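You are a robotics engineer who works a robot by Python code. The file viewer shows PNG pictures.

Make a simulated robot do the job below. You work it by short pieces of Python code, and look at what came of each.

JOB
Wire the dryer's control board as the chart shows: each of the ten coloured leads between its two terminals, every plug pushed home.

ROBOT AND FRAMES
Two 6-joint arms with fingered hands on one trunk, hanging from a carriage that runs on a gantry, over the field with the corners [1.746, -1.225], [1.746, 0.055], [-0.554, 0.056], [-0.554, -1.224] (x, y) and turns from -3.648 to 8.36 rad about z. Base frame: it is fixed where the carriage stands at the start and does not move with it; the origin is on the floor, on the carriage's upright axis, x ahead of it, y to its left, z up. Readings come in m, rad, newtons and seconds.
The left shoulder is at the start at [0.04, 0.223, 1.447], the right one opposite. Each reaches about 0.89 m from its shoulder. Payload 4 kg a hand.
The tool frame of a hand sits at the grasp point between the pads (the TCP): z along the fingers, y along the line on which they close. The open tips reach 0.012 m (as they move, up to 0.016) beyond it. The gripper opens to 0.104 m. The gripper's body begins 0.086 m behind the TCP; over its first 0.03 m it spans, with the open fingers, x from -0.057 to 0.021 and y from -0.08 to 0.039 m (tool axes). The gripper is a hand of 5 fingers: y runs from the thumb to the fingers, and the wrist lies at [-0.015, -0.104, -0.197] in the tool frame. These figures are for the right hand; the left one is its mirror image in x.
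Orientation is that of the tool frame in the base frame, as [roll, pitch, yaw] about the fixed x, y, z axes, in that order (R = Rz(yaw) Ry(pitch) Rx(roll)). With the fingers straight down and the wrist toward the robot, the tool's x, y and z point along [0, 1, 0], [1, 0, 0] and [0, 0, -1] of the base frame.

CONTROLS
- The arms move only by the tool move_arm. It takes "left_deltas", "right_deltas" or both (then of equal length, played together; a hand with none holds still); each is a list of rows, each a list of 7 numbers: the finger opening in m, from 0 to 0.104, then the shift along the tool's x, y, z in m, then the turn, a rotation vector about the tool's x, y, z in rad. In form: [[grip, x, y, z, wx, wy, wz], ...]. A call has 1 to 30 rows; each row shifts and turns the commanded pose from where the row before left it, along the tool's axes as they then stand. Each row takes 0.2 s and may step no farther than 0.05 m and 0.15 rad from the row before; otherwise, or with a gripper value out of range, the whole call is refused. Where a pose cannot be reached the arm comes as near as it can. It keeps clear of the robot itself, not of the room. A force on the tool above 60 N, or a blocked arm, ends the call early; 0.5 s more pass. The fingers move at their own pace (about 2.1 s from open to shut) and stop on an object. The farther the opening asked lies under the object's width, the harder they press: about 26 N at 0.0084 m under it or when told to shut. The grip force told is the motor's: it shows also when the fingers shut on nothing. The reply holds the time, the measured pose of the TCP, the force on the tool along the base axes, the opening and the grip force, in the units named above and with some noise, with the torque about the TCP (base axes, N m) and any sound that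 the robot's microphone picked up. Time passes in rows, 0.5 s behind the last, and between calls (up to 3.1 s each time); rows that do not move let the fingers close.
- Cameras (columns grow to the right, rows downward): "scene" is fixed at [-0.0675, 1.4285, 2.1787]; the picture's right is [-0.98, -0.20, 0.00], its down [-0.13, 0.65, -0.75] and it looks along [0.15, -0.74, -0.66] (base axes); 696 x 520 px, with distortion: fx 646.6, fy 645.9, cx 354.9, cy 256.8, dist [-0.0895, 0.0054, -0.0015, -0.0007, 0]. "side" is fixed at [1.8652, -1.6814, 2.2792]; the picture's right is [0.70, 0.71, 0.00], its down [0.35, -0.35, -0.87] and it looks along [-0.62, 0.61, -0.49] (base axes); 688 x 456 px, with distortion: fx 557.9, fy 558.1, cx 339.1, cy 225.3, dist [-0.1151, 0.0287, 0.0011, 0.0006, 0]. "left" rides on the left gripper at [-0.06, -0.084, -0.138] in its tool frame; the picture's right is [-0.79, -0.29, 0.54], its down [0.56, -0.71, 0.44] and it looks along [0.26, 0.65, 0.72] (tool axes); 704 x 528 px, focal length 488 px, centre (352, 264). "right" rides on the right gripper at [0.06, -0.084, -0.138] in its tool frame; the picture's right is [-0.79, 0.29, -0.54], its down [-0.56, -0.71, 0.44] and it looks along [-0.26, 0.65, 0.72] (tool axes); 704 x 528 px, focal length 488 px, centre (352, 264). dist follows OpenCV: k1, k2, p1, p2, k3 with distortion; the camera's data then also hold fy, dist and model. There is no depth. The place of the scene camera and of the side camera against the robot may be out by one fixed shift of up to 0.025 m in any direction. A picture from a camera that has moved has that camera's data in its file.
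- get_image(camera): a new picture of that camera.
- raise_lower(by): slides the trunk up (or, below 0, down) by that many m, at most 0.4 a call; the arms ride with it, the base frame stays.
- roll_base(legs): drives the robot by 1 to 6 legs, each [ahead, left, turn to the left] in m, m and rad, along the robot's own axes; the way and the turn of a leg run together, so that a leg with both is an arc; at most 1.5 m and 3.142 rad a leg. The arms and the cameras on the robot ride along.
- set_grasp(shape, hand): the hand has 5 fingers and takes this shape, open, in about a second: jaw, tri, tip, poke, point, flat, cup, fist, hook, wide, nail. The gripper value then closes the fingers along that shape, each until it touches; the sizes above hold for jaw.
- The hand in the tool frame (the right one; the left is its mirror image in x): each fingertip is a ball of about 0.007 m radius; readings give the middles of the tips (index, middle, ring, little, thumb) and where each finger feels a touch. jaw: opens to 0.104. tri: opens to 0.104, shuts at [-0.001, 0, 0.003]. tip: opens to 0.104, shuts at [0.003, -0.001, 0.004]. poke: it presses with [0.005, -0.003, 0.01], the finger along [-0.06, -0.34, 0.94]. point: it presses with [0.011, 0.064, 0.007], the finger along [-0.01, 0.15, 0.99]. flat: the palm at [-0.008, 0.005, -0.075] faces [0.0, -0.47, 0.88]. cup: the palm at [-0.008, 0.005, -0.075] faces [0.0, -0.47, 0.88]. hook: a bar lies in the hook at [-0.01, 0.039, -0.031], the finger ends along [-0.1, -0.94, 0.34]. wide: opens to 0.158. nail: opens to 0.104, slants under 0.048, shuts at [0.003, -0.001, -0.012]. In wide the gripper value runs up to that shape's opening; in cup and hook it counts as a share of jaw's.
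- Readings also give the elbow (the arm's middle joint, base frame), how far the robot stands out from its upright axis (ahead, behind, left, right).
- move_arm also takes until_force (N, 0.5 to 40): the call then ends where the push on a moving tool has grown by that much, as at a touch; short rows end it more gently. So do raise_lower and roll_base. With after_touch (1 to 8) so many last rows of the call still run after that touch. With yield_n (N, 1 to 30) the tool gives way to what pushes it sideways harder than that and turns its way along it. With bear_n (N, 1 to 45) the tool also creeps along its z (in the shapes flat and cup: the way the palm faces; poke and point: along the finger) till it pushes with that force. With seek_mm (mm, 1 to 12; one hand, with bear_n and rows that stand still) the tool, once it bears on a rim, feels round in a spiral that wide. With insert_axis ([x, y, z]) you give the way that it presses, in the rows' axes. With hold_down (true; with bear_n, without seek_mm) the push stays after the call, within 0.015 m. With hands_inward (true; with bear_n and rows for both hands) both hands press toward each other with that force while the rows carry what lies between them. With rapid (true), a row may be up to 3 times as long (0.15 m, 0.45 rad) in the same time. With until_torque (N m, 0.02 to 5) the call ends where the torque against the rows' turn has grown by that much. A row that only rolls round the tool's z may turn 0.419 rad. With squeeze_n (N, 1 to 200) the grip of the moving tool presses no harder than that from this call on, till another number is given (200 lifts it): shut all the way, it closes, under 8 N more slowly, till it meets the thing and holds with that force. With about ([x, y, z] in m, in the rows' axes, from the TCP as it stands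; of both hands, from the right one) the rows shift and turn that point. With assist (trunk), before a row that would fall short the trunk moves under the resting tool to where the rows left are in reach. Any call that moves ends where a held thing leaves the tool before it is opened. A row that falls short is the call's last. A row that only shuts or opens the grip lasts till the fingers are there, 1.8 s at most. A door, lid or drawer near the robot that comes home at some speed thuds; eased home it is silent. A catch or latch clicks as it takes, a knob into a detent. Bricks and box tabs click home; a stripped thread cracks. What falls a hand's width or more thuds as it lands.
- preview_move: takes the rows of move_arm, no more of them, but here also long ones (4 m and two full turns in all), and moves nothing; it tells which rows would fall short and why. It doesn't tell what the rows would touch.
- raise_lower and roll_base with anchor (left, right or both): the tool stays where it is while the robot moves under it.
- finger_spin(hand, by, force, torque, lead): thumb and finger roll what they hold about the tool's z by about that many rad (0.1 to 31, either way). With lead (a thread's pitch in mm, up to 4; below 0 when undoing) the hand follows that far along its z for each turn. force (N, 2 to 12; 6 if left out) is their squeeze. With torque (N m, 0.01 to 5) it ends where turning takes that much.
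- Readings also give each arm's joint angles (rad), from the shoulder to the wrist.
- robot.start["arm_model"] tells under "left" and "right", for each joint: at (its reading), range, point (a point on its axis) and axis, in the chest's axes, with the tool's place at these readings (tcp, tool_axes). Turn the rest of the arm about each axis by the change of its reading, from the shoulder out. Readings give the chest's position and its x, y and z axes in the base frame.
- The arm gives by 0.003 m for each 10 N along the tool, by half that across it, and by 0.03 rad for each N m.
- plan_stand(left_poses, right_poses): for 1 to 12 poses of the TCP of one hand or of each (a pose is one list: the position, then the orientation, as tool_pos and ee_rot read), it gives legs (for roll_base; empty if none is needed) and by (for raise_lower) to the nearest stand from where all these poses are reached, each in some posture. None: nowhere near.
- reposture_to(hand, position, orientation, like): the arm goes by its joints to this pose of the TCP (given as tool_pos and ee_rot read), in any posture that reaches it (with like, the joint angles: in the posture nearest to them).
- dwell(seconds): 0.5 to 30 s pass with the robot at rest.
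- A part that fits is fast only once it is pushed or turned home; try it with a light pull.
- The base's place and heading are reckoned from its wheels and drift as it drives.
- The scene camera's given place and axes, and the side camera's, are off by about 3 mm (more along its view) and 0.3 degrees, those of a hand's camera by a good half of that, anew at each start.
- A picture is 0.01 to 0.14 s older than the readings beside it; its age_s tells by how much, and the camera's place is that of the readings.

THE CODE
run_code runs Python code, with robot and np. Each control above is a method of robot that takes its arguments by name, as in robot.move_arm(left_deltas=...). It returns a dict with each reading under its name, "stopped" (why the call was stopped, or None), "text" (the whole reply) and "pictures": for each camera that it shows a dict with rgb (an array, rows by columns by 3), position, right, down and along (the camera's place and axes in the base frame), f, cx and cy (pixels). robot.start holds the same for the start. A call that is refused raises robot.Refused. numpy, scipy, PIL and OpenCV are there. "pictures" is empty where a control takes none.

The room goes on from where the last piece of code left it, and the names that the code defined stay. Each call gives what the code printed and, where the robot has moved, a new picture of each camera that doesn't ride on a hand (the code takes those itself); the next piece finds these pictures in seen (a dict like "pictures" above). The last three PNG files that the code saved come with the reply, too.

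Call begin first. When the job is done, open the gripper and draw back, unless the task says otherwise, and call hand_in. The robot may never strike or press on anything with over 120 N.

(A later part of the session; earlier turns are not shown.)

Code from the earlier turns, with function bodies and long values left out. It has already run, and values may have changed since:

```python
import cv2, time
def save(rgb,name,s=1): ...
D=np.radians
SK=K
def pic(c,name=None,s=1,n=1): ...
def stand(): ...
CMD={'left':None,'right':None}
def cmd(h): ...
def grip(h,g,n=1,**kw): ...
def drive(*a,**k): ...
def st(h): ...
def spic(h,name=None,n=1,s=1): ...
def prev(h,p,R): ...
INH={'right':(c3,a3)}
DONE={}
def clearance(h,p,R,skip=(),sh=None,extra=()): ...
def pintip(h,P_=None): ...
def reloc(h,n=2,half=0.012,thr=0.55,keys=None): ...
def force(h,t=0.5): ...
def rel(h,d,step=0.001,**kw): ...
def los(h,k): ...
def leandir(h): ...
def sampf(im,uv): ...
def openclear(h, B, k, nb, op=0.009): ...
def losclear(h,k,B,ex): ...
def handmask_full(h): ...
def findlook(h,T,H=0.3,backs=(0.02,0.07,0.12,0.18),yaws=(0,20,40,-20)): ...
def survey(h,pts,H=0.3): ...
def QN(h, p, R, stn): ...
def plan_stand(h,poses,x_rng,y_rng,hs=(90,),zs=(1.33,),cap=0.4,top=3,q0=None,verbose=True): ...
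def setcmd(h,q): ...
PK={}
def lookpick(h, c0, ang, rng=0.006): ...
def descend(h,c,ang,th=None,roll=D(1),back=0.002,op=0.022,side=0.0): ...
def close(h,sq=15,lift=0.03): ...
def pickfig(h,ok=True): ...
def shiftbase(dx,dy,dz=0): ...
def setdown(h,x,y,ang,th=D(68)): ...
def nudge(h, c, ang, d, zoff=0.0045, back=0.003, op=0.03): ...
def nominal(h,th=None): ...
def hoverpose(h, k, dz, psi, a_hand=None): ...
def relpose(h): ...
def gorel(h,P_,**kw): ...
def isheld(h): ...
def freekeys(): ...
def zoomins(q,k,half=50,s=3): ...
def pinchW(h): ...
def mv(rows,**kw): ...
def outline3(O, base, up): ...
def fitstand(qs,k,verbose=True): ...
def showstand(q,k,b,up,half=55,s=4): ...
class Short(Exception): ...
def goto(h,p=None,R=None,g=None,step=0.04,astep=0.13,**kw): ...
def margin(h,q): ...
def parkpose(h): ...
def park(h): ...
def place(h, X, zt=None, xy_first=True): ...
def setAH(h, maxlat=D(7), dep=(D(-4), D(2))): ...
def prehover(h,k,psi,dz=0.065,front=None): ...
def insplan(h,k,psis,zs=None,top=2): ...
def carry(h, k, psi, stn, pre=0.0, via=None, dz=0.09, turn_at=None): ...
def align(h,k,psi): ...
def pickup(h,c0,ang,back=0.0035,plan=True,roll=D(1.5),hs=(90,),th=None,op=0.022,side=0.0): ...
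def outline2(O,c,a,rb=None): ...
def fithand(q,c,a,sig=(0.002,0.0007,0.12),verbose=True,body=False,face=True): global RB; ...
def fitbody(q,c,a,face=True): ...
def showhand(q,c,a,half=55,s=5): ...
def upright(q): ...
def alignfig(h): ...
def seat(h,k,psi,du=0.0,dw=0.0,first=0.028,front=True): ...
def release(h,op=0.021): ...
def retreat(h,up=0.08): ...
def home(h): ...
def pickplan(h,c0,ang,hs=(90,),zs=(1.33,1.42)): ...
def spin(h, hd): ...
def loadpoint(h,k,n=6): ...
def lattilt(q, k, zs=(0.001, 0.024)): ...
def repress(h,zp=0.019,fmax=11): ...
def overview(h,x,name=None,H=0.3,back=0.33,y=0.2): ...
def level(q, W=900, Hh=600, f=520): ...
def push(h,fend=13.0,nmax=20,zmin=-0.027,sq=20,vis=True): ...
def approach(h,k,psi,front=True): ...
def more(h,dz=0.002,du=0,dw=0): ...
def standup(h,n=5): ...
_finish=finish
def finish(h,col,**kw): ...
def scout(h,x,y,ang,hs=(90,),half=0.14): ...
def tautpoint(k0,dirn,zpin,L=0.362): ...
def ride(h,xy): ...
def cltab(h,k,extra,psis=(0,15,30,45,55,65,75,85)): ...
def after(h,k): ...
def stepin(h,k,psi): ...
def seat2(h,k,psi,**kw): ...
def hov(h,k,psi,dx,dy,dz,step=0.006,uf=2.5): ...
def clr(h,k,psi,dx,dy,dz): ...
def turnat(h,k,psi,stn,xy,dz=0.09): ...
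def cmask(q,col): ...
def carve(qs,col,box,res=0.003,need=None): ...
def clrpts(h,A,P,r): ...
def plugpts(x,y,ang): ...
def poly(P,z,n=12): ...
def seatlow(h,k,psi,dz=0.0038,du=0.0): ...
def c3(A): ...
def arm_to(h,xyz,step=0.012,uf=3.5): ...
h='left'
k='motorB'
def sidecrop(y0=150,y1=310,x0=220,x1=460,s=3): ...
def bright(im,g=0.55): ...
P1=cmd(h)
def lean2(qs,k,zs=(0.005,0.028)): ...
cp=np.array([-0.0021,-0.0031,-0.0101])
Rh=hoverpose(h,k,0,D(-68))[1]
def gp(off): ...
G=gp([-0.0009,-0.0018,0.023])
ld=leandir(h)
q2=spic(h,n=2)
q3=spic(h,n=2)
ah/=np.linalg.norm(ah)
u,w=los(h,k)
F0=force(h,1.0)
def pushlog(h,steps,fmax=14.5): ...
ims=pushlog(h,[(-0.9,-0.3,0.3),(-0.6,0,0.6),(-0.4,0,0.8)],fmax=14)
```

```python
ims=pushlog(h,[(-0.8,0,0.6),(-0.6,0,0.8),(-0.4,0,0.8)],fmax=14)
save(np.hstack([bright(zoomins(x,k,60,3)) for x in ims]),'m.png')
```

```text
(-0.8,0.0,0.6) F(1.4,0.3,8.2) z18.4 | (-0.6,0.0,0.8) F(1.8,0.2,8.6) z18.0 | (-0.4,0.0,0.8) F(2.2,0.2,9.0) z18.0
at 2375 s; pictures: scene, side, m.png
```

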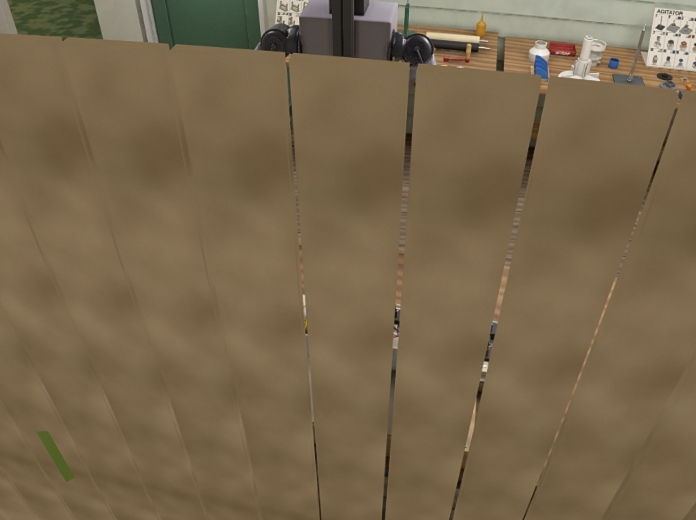

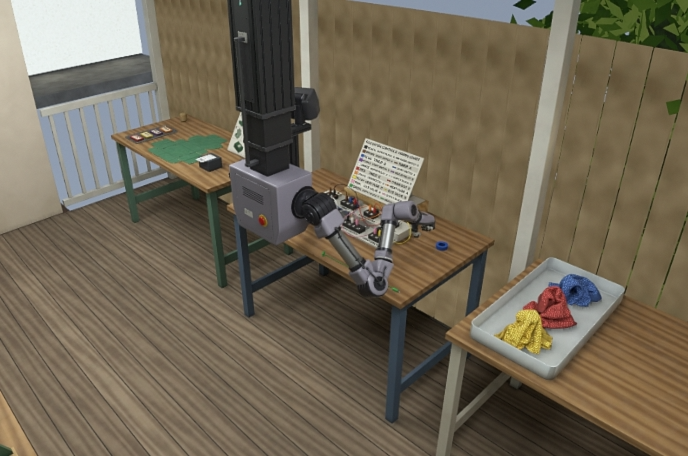

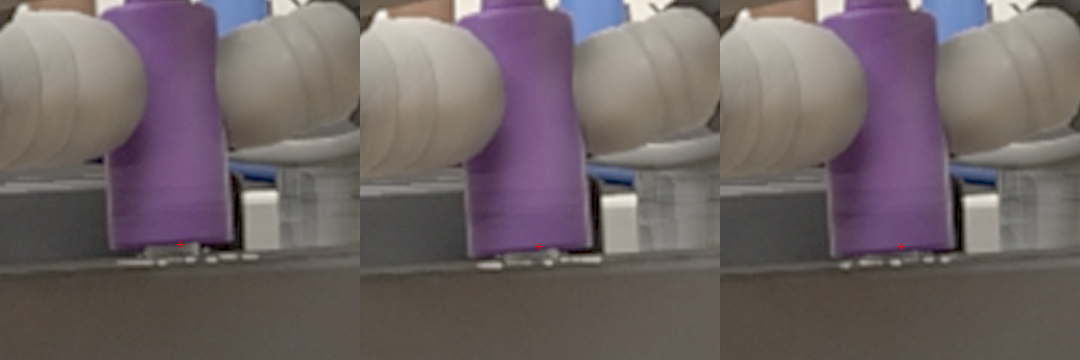

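```python
ims=pushlog(h,[(0.2,0,1.3),(0,0,1.3),(0,0,1.0),(0,0,1.0)],fmax=13)
q=release(h);DONE[k]='purple';print('side lean',np.degrees(lattilt(q,k)).round(1))
save(np.hstack([bright(zoomins(x,k,45,4)) for x in ims[-2:]+[q]]),'m.png')
```

```text
(0.2,0.0,1.3) F(2.5,0.2,9.5) z18.1 | (0.0,0.0,1.3) F(-1.7,-2.0,13.2) z16.7
side lean -3.4
at 2382 s; pictures: scene, side, m.png
```

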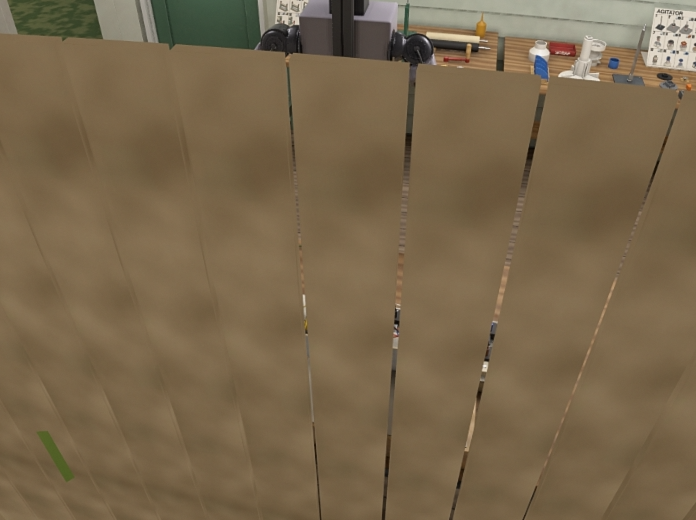

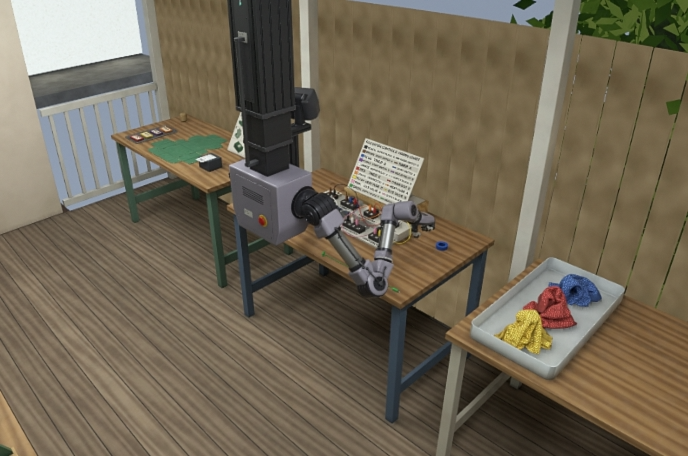

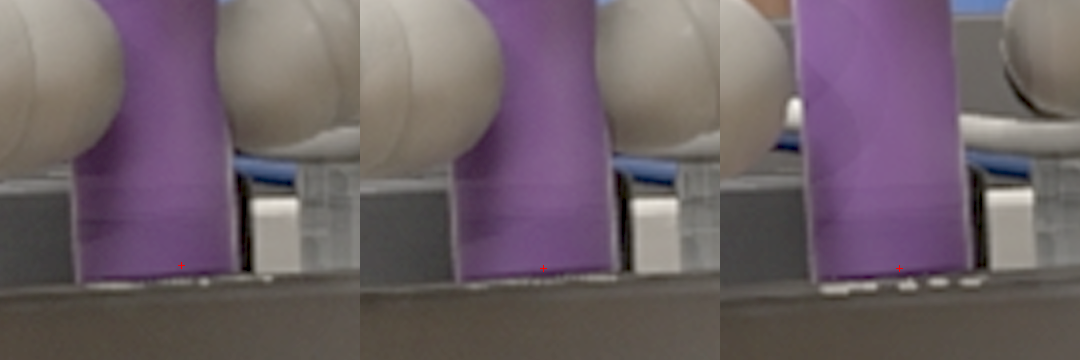

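```python
after(h,k)
scout('left',-0.13,-0.015,D(0),half=0.18)
```

```text
motorB base mm [-0.2 -0.1 -0.7] lean x,y deg [-1.7 -3.3] 3.32
  stand [ 0.32 -0.62  1.57  1.33] margin 0.52 q [ 0.56  0.45  0.    0.77  0.94 -0.9  -0.14]
  stand [ 0.32 -0.55  1.57  1.33] margin 0.62 q [ 0.22  0.55  0.    1.22  0.98 -0.91  0.07]
at 2399 s; pictures: scene, side, a.png, m.png
```

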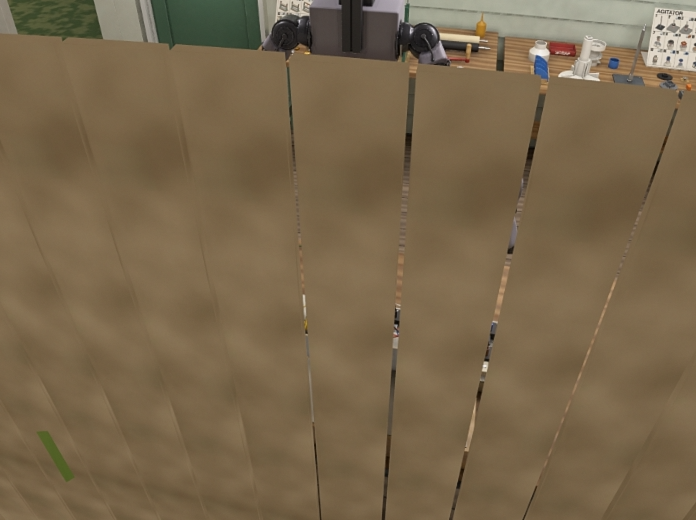

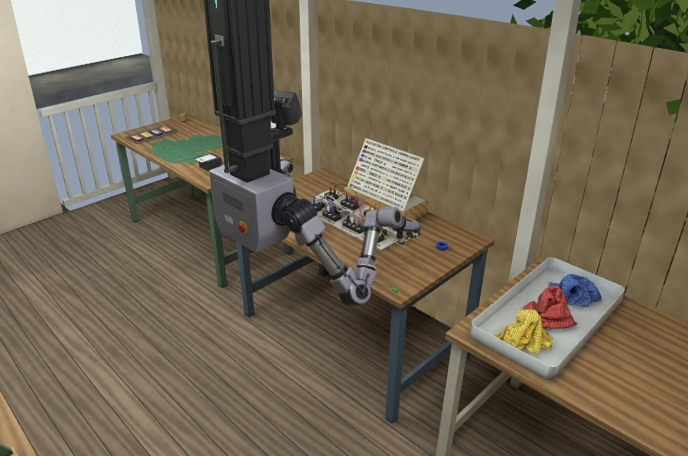

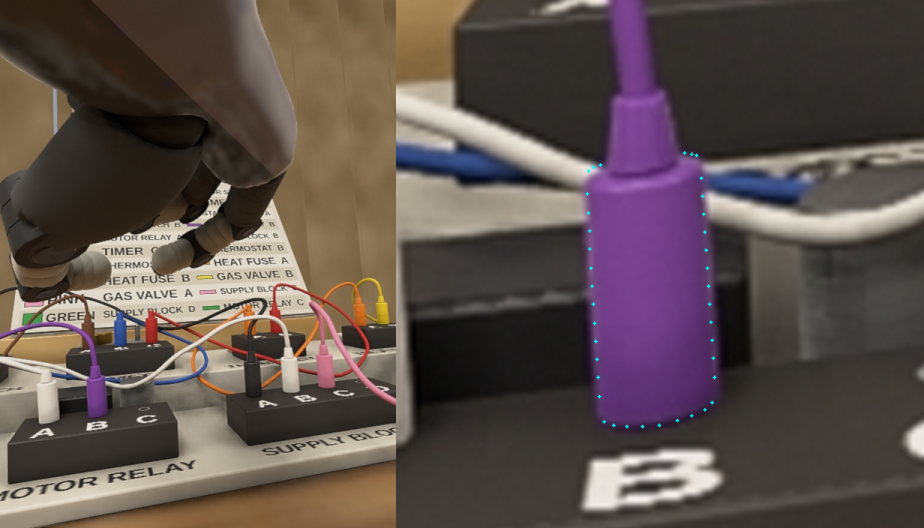

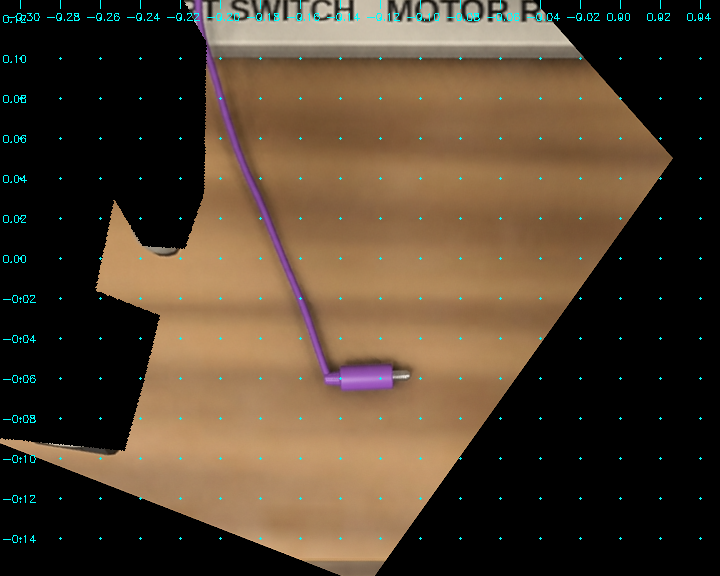

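```python
h='left';k='startB'
pickup(h,(-0.127,-0.0595),D(2),plan=True,th=D(65),op=0.022);print(force(h))
o=insplan(h,k,[65,70,55])
Hr,mid=turnat(h,k,o[2],o[3],(-0.16,-0.03),0.15)
```

```text
stand [ 0.32 -0.66  1.57  1.33] margin 0.57 q [ 0.54  0.45  0.    0.82  0.91 -0.88 -0.08]
  stand [ 0.25 -0.66  1.57  1.33] margin 0.51 q [ 0.41  0.34  0.    1.07  0.72 -0.9   0.14]
plug [-0.1265 -0.0588  0.808 ] 2.9 6.9
STOPPED: stopped in row 10 (left hand): the force on the tool changed by as much as was asked; the commanded pose now lies on the row's line, as far along as the tool got
  F [-0.6, 0.2, 0.3] w 0.0219 gf 0.1 tips [-0.0071, 0.0181, -0.0125] [0.0005, -0.0184, -0.0127] [('left_touch', [None, None, None, None, [0.0044, -0.0129, -0.0055]])]
  tips z 0.8076 0.8064
  F [0.0, -0.9, 3.7] w 0.0069 gf 14.9 tips [-0.0069, 0.0074, -0.012] [-0.0004, -0.0128, -0.0141] [('left_touch', [[-0.0054, 0.0031, -0.012], None, None, None, [-0.0002, -0.0073, -0.0103]])]
  F [0.3, -0.1, 0.7] w 0.0069 gf 6.4 tips [-0.007, 0.0075, -0.0125] [-0.0007, -0.0143, -0.0133] [('left_touch', [[-0.005, 0.004, -0.0102], None, None, None, [-0.0015, -0.0084, -0.0124]])]
  inhand ang [-0.1 -1.4] score 3.14 face 0.4 rb 6.17 c [-6.3 -4.9 -9.5] a [-0.868 -0.265  0.419]
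[-0.18 -0.19 -0.04]
  psi -65 stand [ 0.22 -0.53  1.57  1.33] margin 0.4 q [ 0.51  0.33  0.    0.88  1.63 -0.45 -2.49]
  psi -70 stand [ 0.22 -0.47  1.57  1.33] margin 0.39 q [ 0.28  0.4   0.    1.2   1.59 -0.49 -2.34]
stand for turn [ 0.2319 -0.6735] hand then at [-0.2187 -0.0733]
at 2416 s; pictures: scene, side, m.png
```

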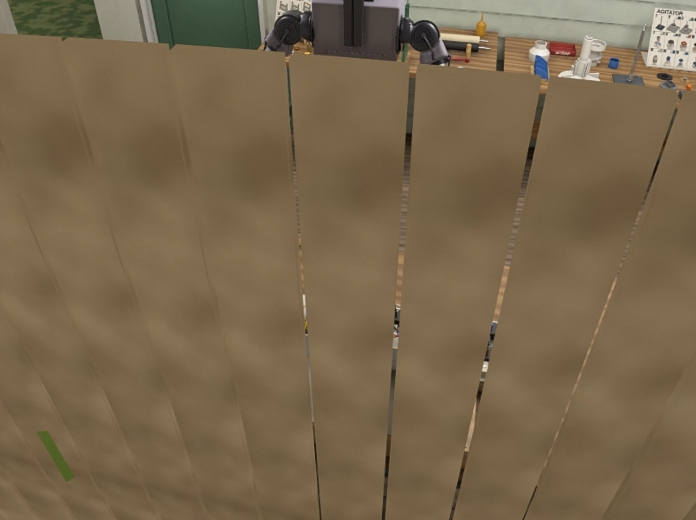

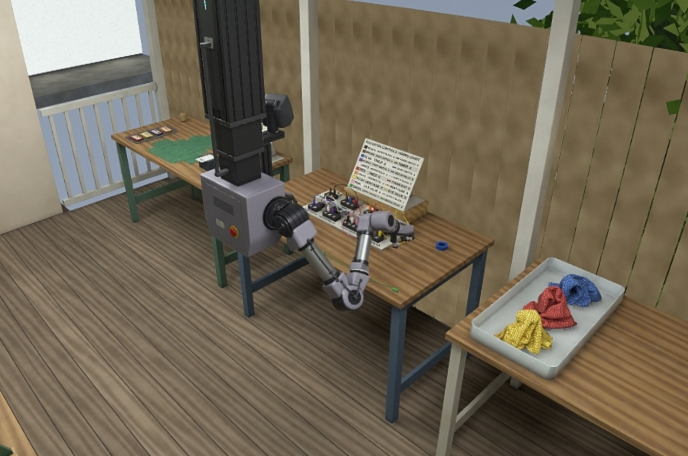

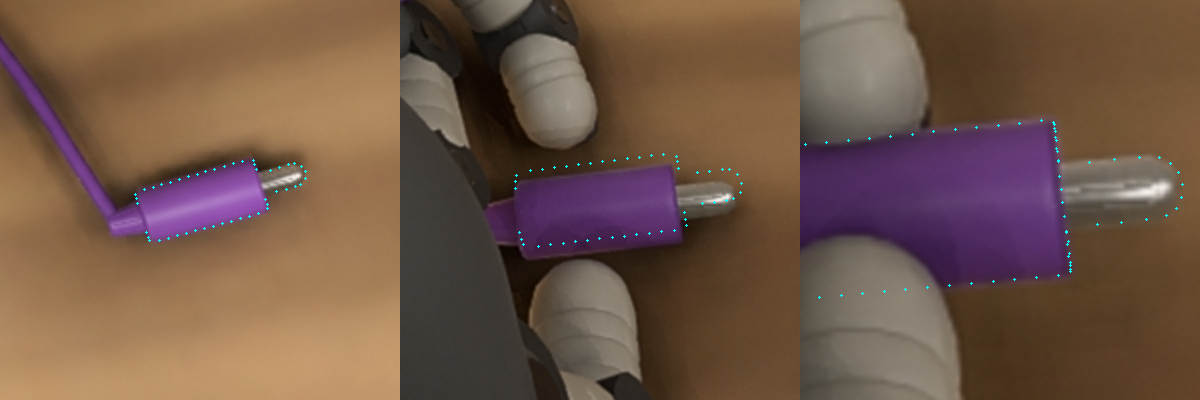

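```python
Hr,mid=turnat(h,k,o[2],o[3],(-0.10,-0.03),0.15)
drive(mid[0],mid[1],np.pi/2);gorel(h,Hr,step=0.02,astep=0.09);print(pintip(h),isheld(h))
ride(h,(-0.11,0.04));arm_to(h,pintip(h,cmd(h))+[0,0,-0.06]);q1=spic(h)
drive(*o[3]);q2=spic(h)
align(h,k,o[2])
save(np.hstack([upright(x)[150:] for x in (q1,q2,PK['qa'])]),'m.png')
```

```text
stand for turn [ 0.2919 -0.6735] hand then at [-0.1587 -0.0733]
[-0.1089 -0.051   0.9826] True
register ['startB', 'motorC'] corr mm/mrad [-1.   1.3  0.2  0.1] maxres 0.01
  reloc vs cmd mm [ 2.3 -2.1 -0.1] [-4. -4.  1.]
  inhand ang [ 0.1 -2.9] score 3.31 face 2.0 rb 6.2 c [-5.2 -5.5 -9.2] a [-0.853 -0.312  0.419]
  lean in hand lat,depth [-2.7  4.5]
at 2432 s; pictures: scene, side, m.png
```

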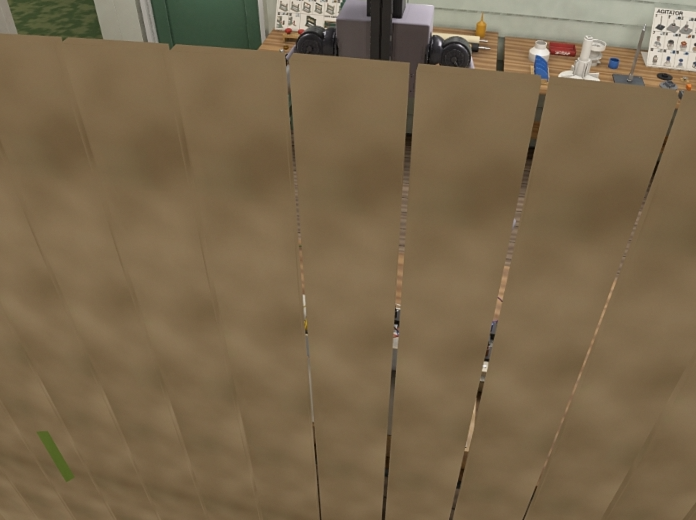

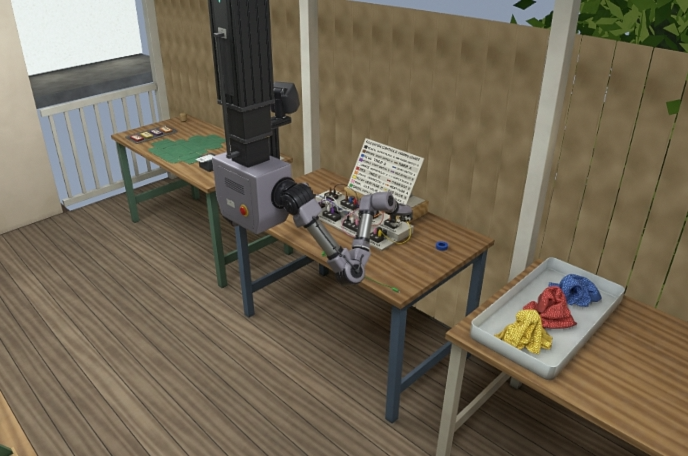

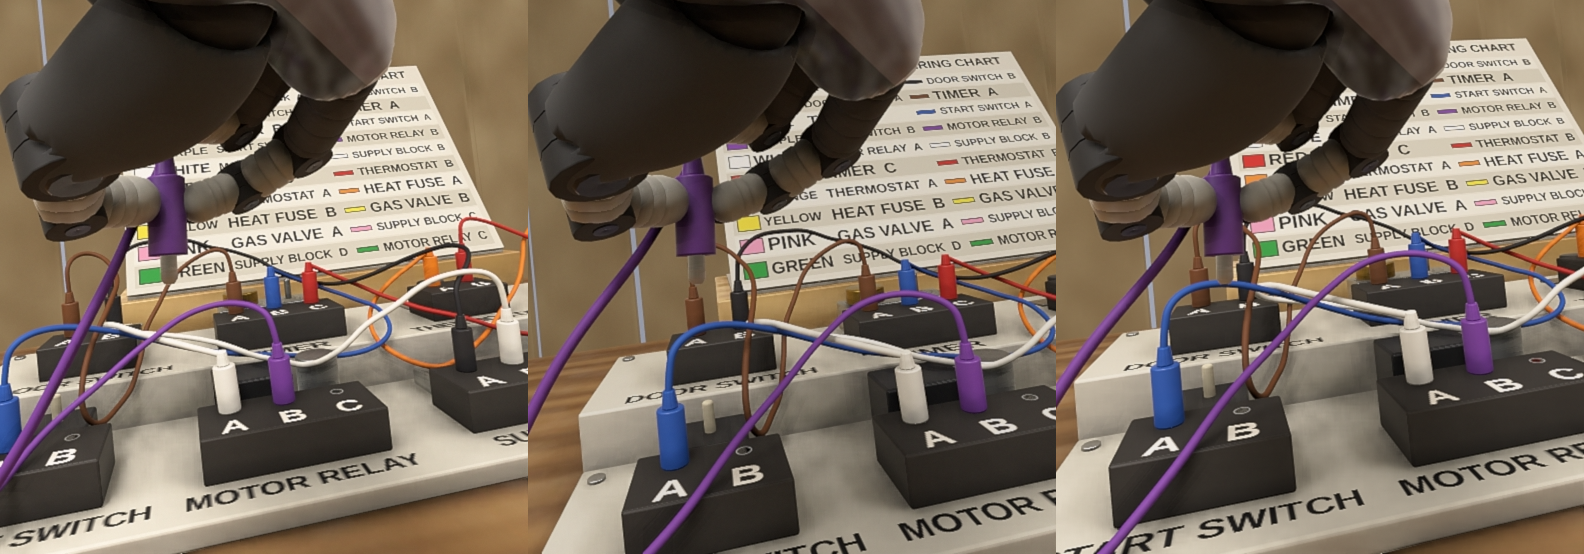

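```python
ims=[]
for P_ in [(-0.20,0.09,0.985),(-0.31,0.11,0.985)]: arm_to(h,P_,step=0.015)
print(prev(h,cmd(h)[0]+[0.0,0.12,0],cmd(h)[1])[:150])
ims.append(spic(h))
shiftbase(-0.02,0.09);ims.append(spic(h));print(force(h),pintip(h))
shiftbase(0.05,0.05);ims.append(spic(h));print(force(h),pintip(h))
save(np.hstack([upright(x)[150:] for x in ims]),'m.png');save(sidecrop(160,250,260,380,7),'b.png')
```

```text
left hand would fall short: row 2 (row 2: the arm is stretched; short by 0.006 m and 0.0 rad; the last pose is in reach with the trunk moved by -0.05 
[ 0.44 -0.04  0.11] [-0.3325  0.2018  0.985 ]
[0.04 0.31 0.01] [-0.2814  0.2504  0.9852]
at 2446 s; pictures: scene, side, m.png, b.png
```

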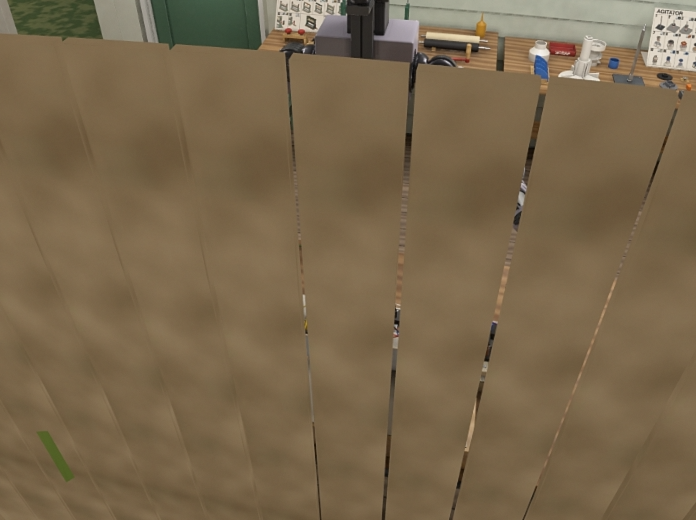

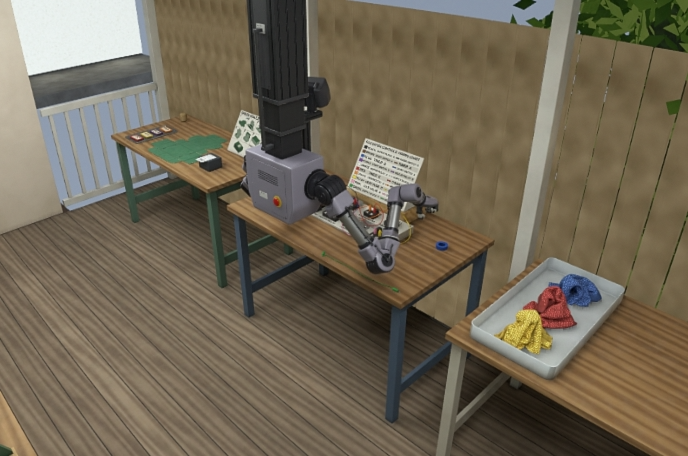

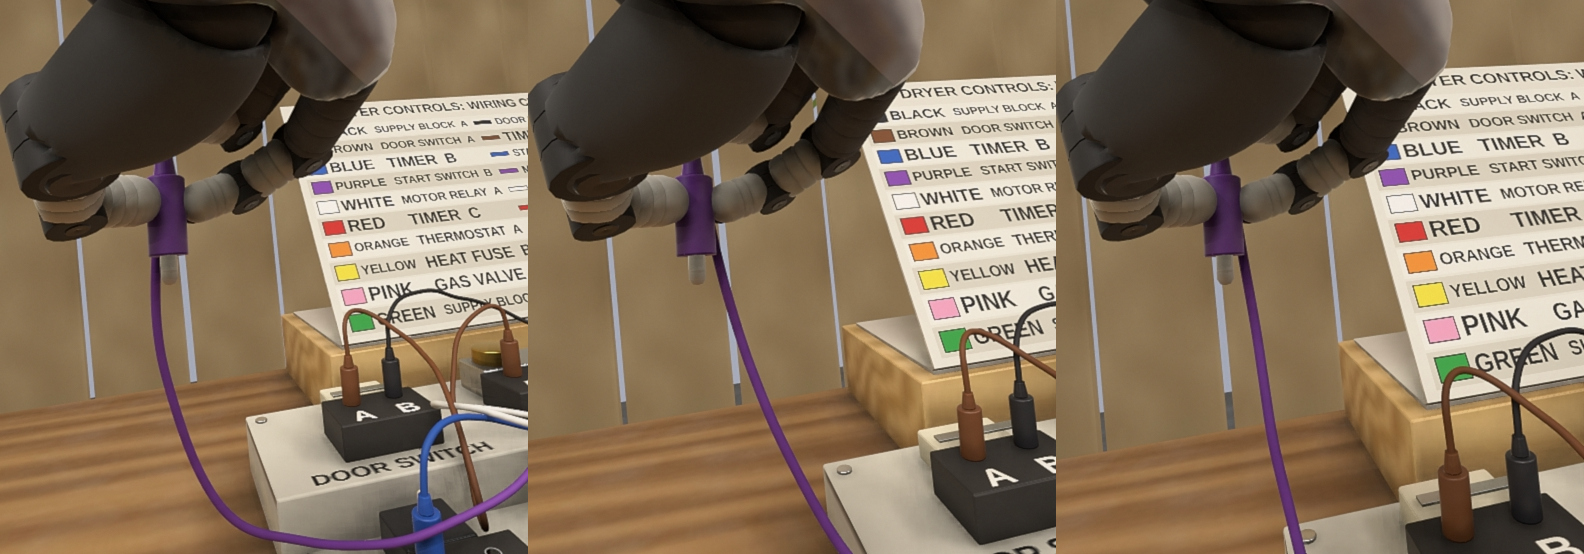

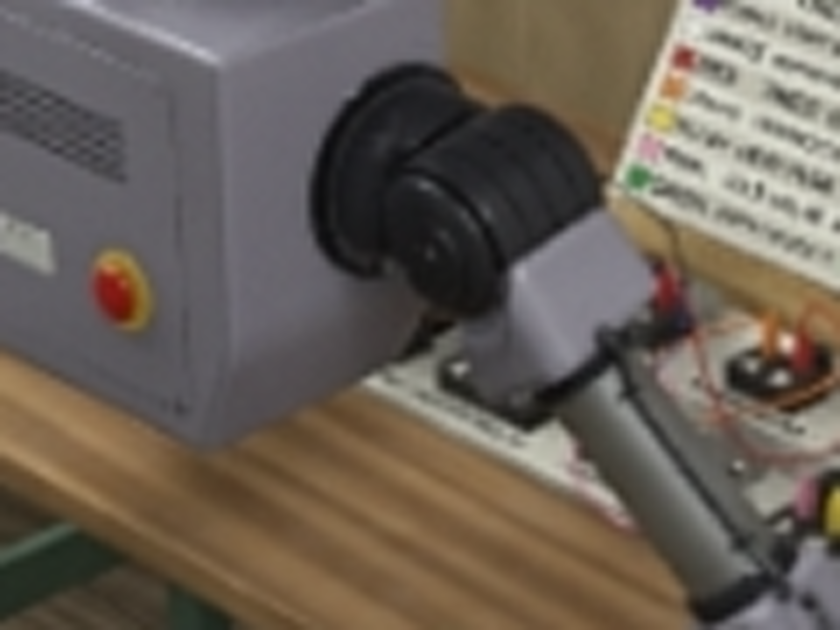

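```python
arm_to(h,(-0.265,0.245,1.03),step=0.01,uf=3);print(force(h))
arm_to(h,(-0.255,0.25,1.065),step=0.008,uf=3);print(force(h));q1=spic(h)
arm_to(h,(-0.25,0.27,1.06),step=0.008,uf=3);print(force(h))
arm_to(h,(-0.25,0.265,0.97),step=0.012,uf=3);q2=spic(h)
print(stand())
arm_to(h,(-0.20,0.205,0.955),step=0.012,uf=3);q3=spic(h)
arm_to(h,(-0.175,0.15,0.925),step=0.012,uf=3);q4=spic(h)
save(np.hstack([cv2.resize(upright(x),(396,528),interpolation=cv2.INTER_AREA) for x in (q1,q2,q3,q4)]),'m.png')
```

```text
[ 0.21  0.48 -0.21]
[-0.2   0.64  0.11]
[ 0.31 -0.32 -0.36]
[ 0.2472 -0.3945  1.5911  1.3309]
at 2467 s; pictures: scene, side, m.png
```

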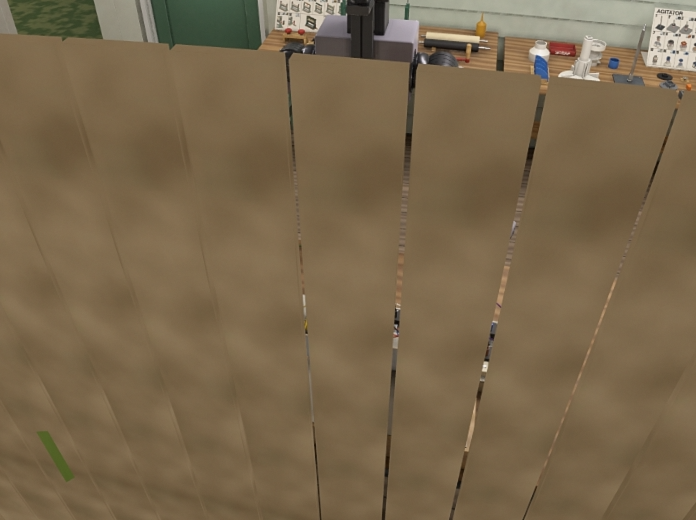

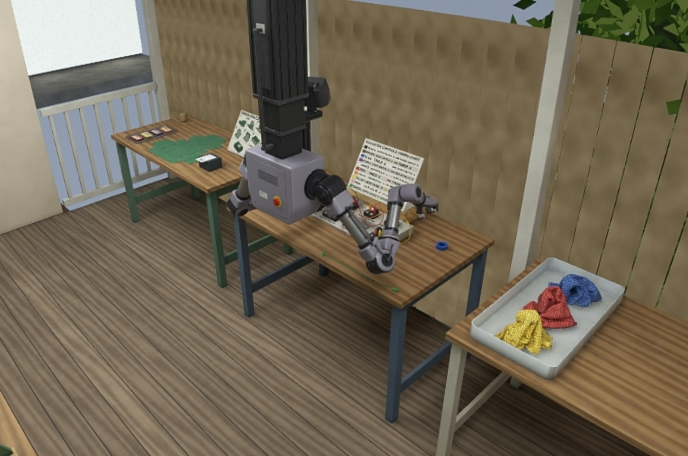

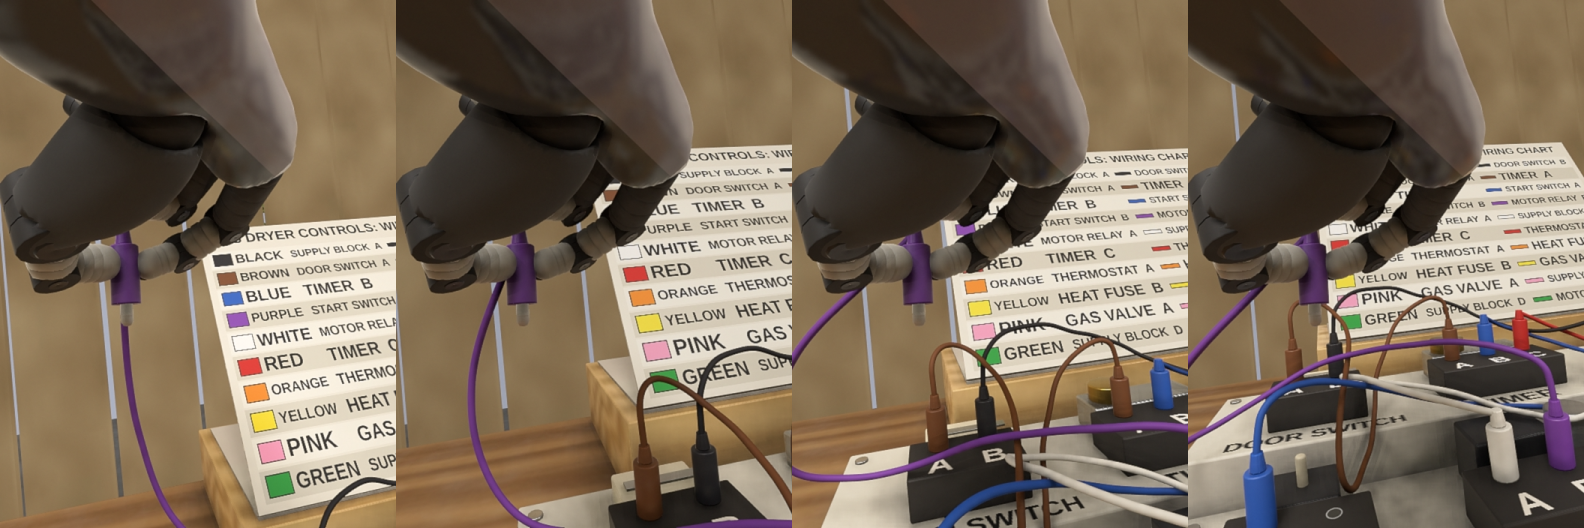

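```python
print(prev(h,*hoverpose(h,k,-0.014,D(o[2])))[:100])
q1=hov(h,k,o[2],0,-0.035,0.06,step=0.01,uf=3)
q=reloc(h,half=0.015,keys=freekeys());INH[h]=fithand(q,*INH[h]);setAH(h);PK['qa']=q
q2=hov(h,k,o[2],0,-0.035,0.024,step=0.008,uf=3)
q3=hov(h,k,o[2],0,0.0,0.024,step=0.006,uf=3);q3=reloc(h,keys=freekeys())
save(np.hstack([upright(x)[150:] for x in (q1,q2,q3)]),'m.png')
```

```text
every row is in reach
register ['startB'] corr mm/mrad [ 2.  -0.3 -0.1  0. ] maxres 0.0
  reloc vs cmd mm [-2.   0.9 -0.6] [-6. -2.  3.]
  inhand ang [-1.8  0.6] score 3.17 face 3.3 rb 6.25 c [-5.3 -5.5 -9.1] a [-0.868 -0.305  0.391]
  lean in hand lat,depth [-1.4  5.9]
register ['startB'] corr mm/mrad [-0.5  0.2  0.1  0. ] maxres 0.0
  reloc vs cmd mm [ 1.4 -2.6  1.3] [ 5.  1. -3.]
at 2475 s; pictures: scene, side, m.png
```

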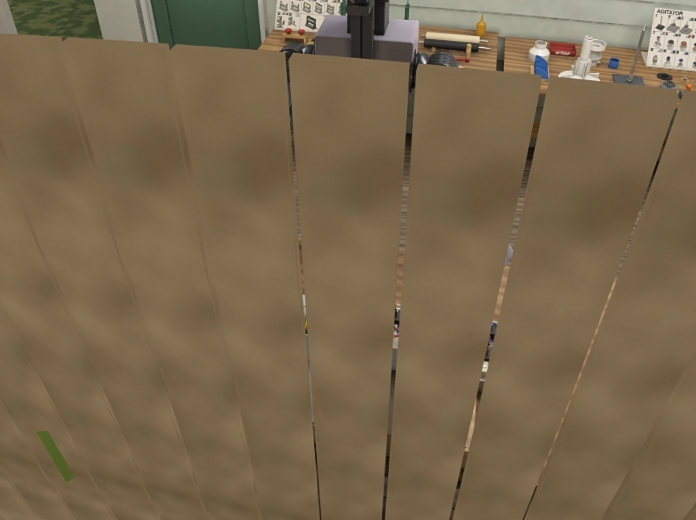

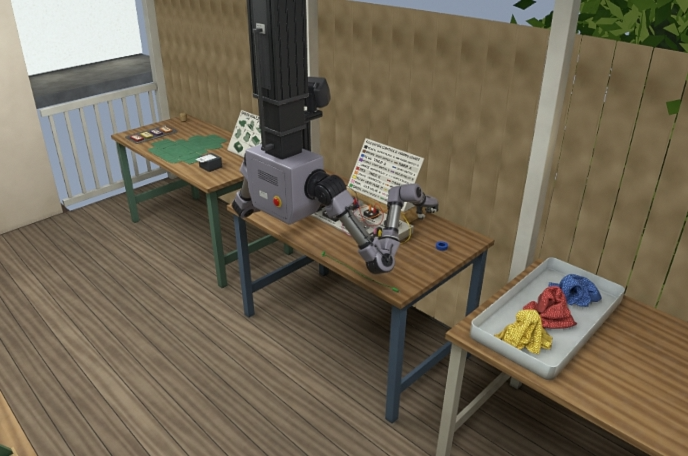

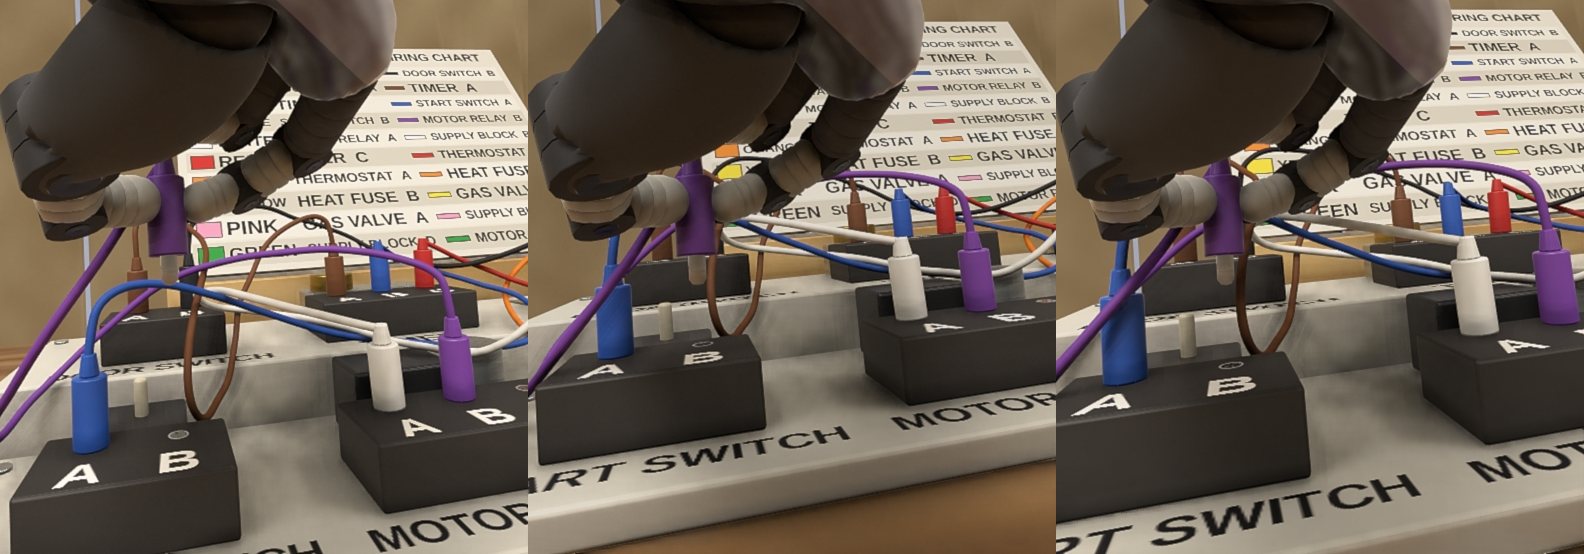

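```python
import inspect
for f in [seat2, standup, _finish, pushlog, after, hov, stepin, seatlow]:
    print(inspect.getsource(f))
print(h,k,o)
q=pic(h,n=2)
save(q,'a.png') if False else None
print(type(q), q.keys() if isinstance(q,dict) else None)
```

```text
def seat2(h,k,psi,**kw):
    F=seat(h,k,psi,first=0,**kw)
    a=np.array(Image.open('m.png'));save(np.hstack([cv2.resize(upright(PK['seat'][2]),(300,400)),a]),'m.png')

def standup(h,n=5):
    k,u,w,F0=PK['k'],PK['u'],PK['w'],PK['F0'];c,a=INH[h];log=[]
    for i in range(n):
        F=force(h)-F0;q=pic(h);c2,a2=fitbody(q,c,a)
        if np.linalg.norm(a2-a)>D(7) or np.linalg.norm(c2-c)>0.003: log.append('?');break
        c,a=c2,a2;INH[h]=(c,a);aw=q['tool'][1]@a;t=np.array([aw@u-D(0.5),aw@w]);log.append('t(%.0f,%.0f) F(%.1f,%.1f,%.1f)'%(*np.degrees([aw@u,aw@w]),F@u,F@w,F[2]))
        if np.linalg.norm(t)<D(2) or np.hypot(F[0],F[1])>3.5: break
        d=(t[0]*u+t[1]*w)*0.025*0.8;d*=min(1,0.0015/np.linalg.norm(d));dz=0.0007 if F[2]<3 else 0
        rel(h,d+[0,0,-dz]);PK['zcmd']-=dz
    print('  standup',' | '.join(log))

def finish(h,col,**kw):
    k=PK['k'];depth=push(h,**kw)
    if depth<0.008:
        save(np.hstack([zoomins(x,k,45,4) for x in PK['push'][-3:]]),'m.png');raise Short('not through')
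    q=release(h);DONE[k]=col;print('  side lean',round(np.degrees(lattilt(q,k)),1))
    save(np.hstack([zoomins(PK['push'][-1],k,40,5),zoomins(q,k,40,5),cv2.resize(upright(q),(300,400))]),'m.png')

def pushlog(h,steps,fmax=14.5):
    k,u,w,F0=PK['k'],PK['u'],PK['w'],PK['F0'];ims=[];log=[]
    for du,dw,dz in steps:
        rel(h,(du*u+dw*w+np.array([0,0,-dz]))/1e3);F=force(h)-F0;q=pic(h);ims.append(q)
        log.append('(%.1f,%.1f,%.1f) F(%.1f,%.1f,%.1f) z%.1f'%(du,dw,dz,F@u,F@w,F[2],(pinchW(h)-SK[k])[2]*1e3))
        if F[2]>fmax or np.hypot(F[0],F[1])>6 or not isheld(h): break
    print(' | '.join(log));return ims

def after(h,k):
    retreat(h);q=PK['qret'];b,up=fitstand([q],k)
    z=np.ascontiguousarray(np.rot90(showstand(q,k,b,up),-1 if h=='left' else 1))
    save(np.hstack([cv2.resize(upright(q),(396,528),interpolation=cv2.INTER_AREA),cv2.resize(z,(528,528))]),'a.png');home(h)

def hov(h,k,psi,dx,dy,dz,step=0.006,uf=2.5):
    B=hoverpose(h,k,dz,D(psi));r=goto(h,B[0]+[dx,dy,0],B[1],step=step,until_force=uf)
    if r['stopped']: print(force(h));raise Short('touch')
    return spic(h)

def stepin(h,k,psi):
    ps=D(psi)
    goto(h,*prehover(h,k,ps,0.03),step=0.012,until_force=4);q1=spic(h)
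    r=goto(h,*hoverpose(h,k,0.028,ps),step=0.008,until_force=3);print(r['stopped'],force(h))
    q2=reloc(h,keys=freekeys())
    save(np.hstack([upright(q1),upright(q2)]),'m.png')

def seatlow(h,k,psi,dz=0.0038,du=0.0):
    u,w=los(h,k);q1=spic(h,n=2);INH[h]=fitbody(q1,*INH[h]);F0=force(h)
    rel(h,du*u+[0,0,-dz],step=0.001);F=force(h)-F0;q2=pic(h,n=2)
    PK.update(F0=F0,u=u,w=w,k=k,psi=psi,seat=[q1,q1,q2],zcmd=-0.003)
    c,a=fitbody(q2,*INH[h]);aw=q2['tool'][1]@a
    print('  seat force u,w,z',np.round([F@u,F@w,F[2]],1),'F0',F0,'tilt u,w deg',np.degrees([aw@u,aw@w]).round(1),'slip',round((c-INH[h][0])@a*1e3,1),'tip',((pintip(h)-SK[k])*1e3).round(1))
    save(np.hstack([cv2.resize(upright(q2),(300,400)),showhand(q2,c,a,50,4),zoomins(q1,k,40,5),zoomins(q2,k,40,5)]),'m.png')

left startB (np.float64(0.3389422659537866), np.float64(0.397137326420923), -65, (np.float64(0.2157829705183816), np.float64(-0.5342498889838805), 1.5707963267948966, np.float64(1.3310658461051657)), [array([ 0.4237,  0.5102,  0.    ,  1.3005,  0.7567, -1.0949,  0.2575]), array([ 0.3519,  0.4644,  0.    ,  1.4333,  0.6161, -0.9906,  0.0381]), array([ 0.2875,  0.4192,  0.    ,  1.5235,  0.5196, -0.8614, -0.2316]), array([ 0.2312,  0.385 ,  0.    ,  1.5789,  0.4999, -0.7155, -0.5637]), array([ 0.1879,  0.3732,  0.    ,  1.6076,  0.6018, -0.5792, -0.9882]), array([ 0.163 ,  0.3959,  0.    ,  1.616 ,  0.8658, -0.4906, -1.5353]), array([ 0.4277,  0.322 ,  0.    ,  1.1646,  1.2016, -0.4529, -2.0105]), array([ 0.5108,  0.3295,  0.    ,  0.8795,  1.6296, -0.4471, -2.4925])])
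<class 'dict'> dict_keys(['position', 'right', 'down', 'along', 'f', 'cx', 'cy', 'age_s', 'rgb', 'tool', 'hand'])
at 2475 s; pictures: none, as the robot has not moved
```

```python
save(upright(q),'a.png')
s=robot.get_image(camera='scene')['pictures']['scene'];save(cv2.resize(s['rgb'],None,fx=2,fy=2,interpolation=cv2.INTER_CUBIC),'b.png')
```

```text
at 2475 s; pictures: a.png, b.png
```

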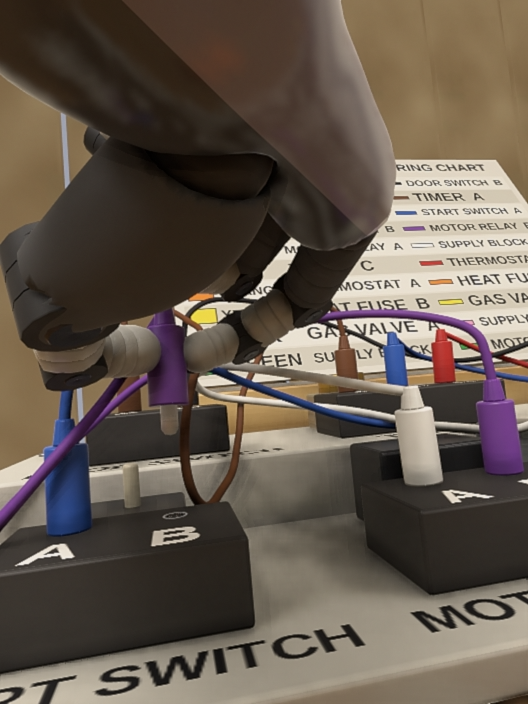

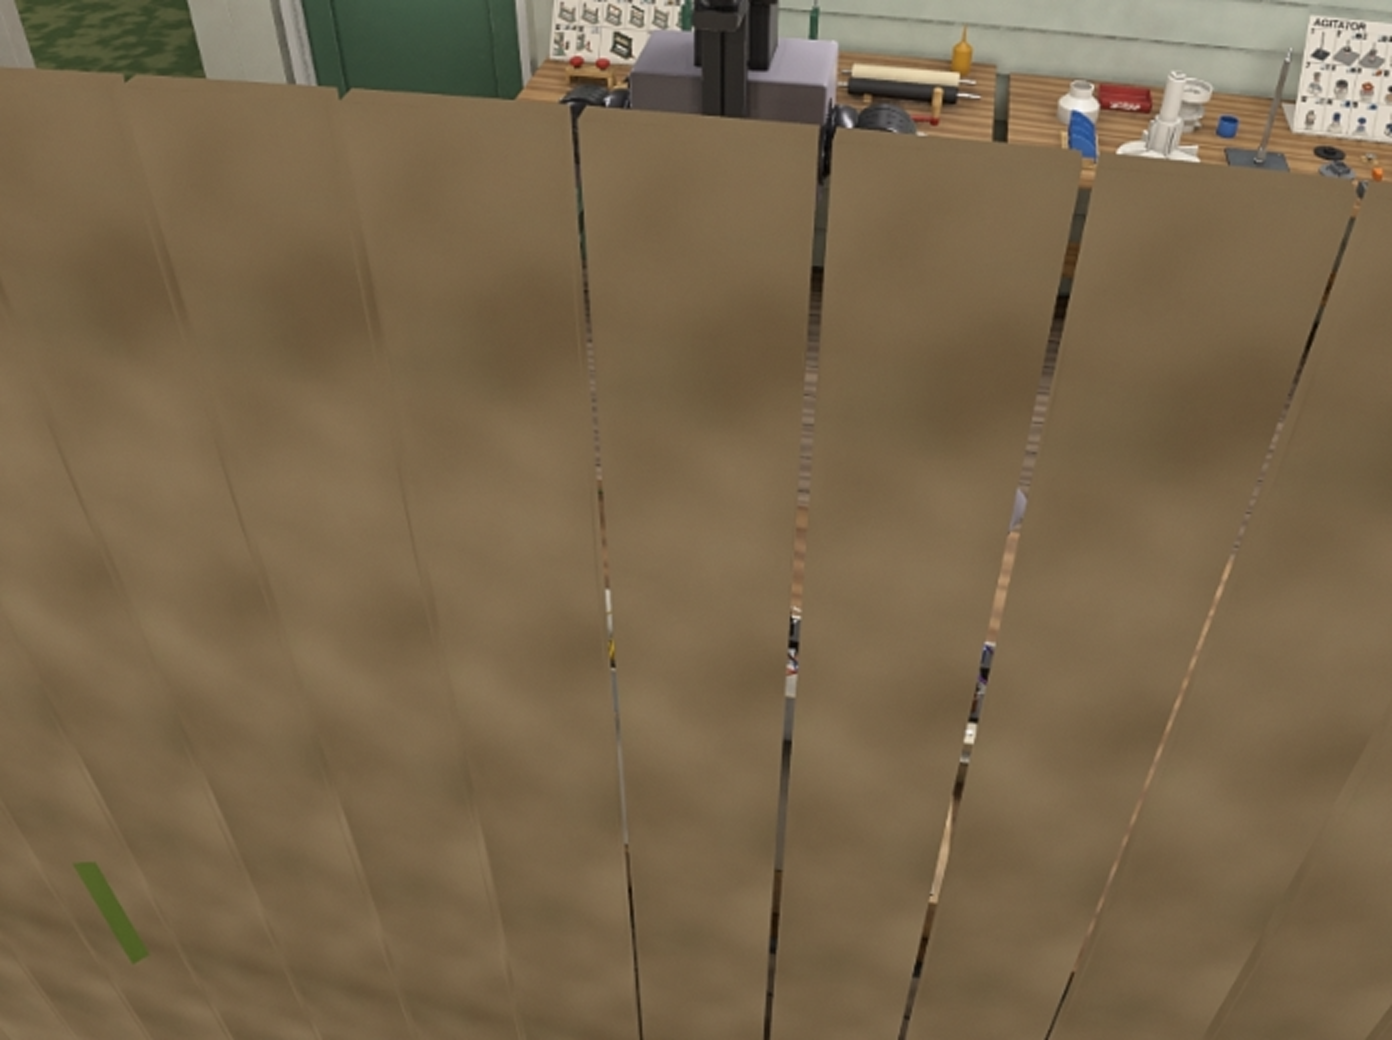

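```python
q1=hov(h,k,o[2],0,0,0.016);print(force(h));q2=hov(h,k,o[2],0,0,0.008);print(force(h))
save(np.hstack([upright(q1),upright(q2)]),'a.png')
cl=clearance(h,*hoverpose(h,k,-0.011,D(o[2])));print(cl)
```

```text
[ 0.33  0.05 -0.09]
[ 0.4  -0.41  0.11]
{'tips': (5, 'start_part'), 'index': (13, 'start_part'), 'thumb': (3, 'start'), 'curl': (27, 'start_part'), 'palm': (44, 'start'), 'cam': (15, 'table'), 'wrist': (65, 'table'), 'stalk': (37, 'table')}
at 2479 s; pictures: scene, side, a.png
```

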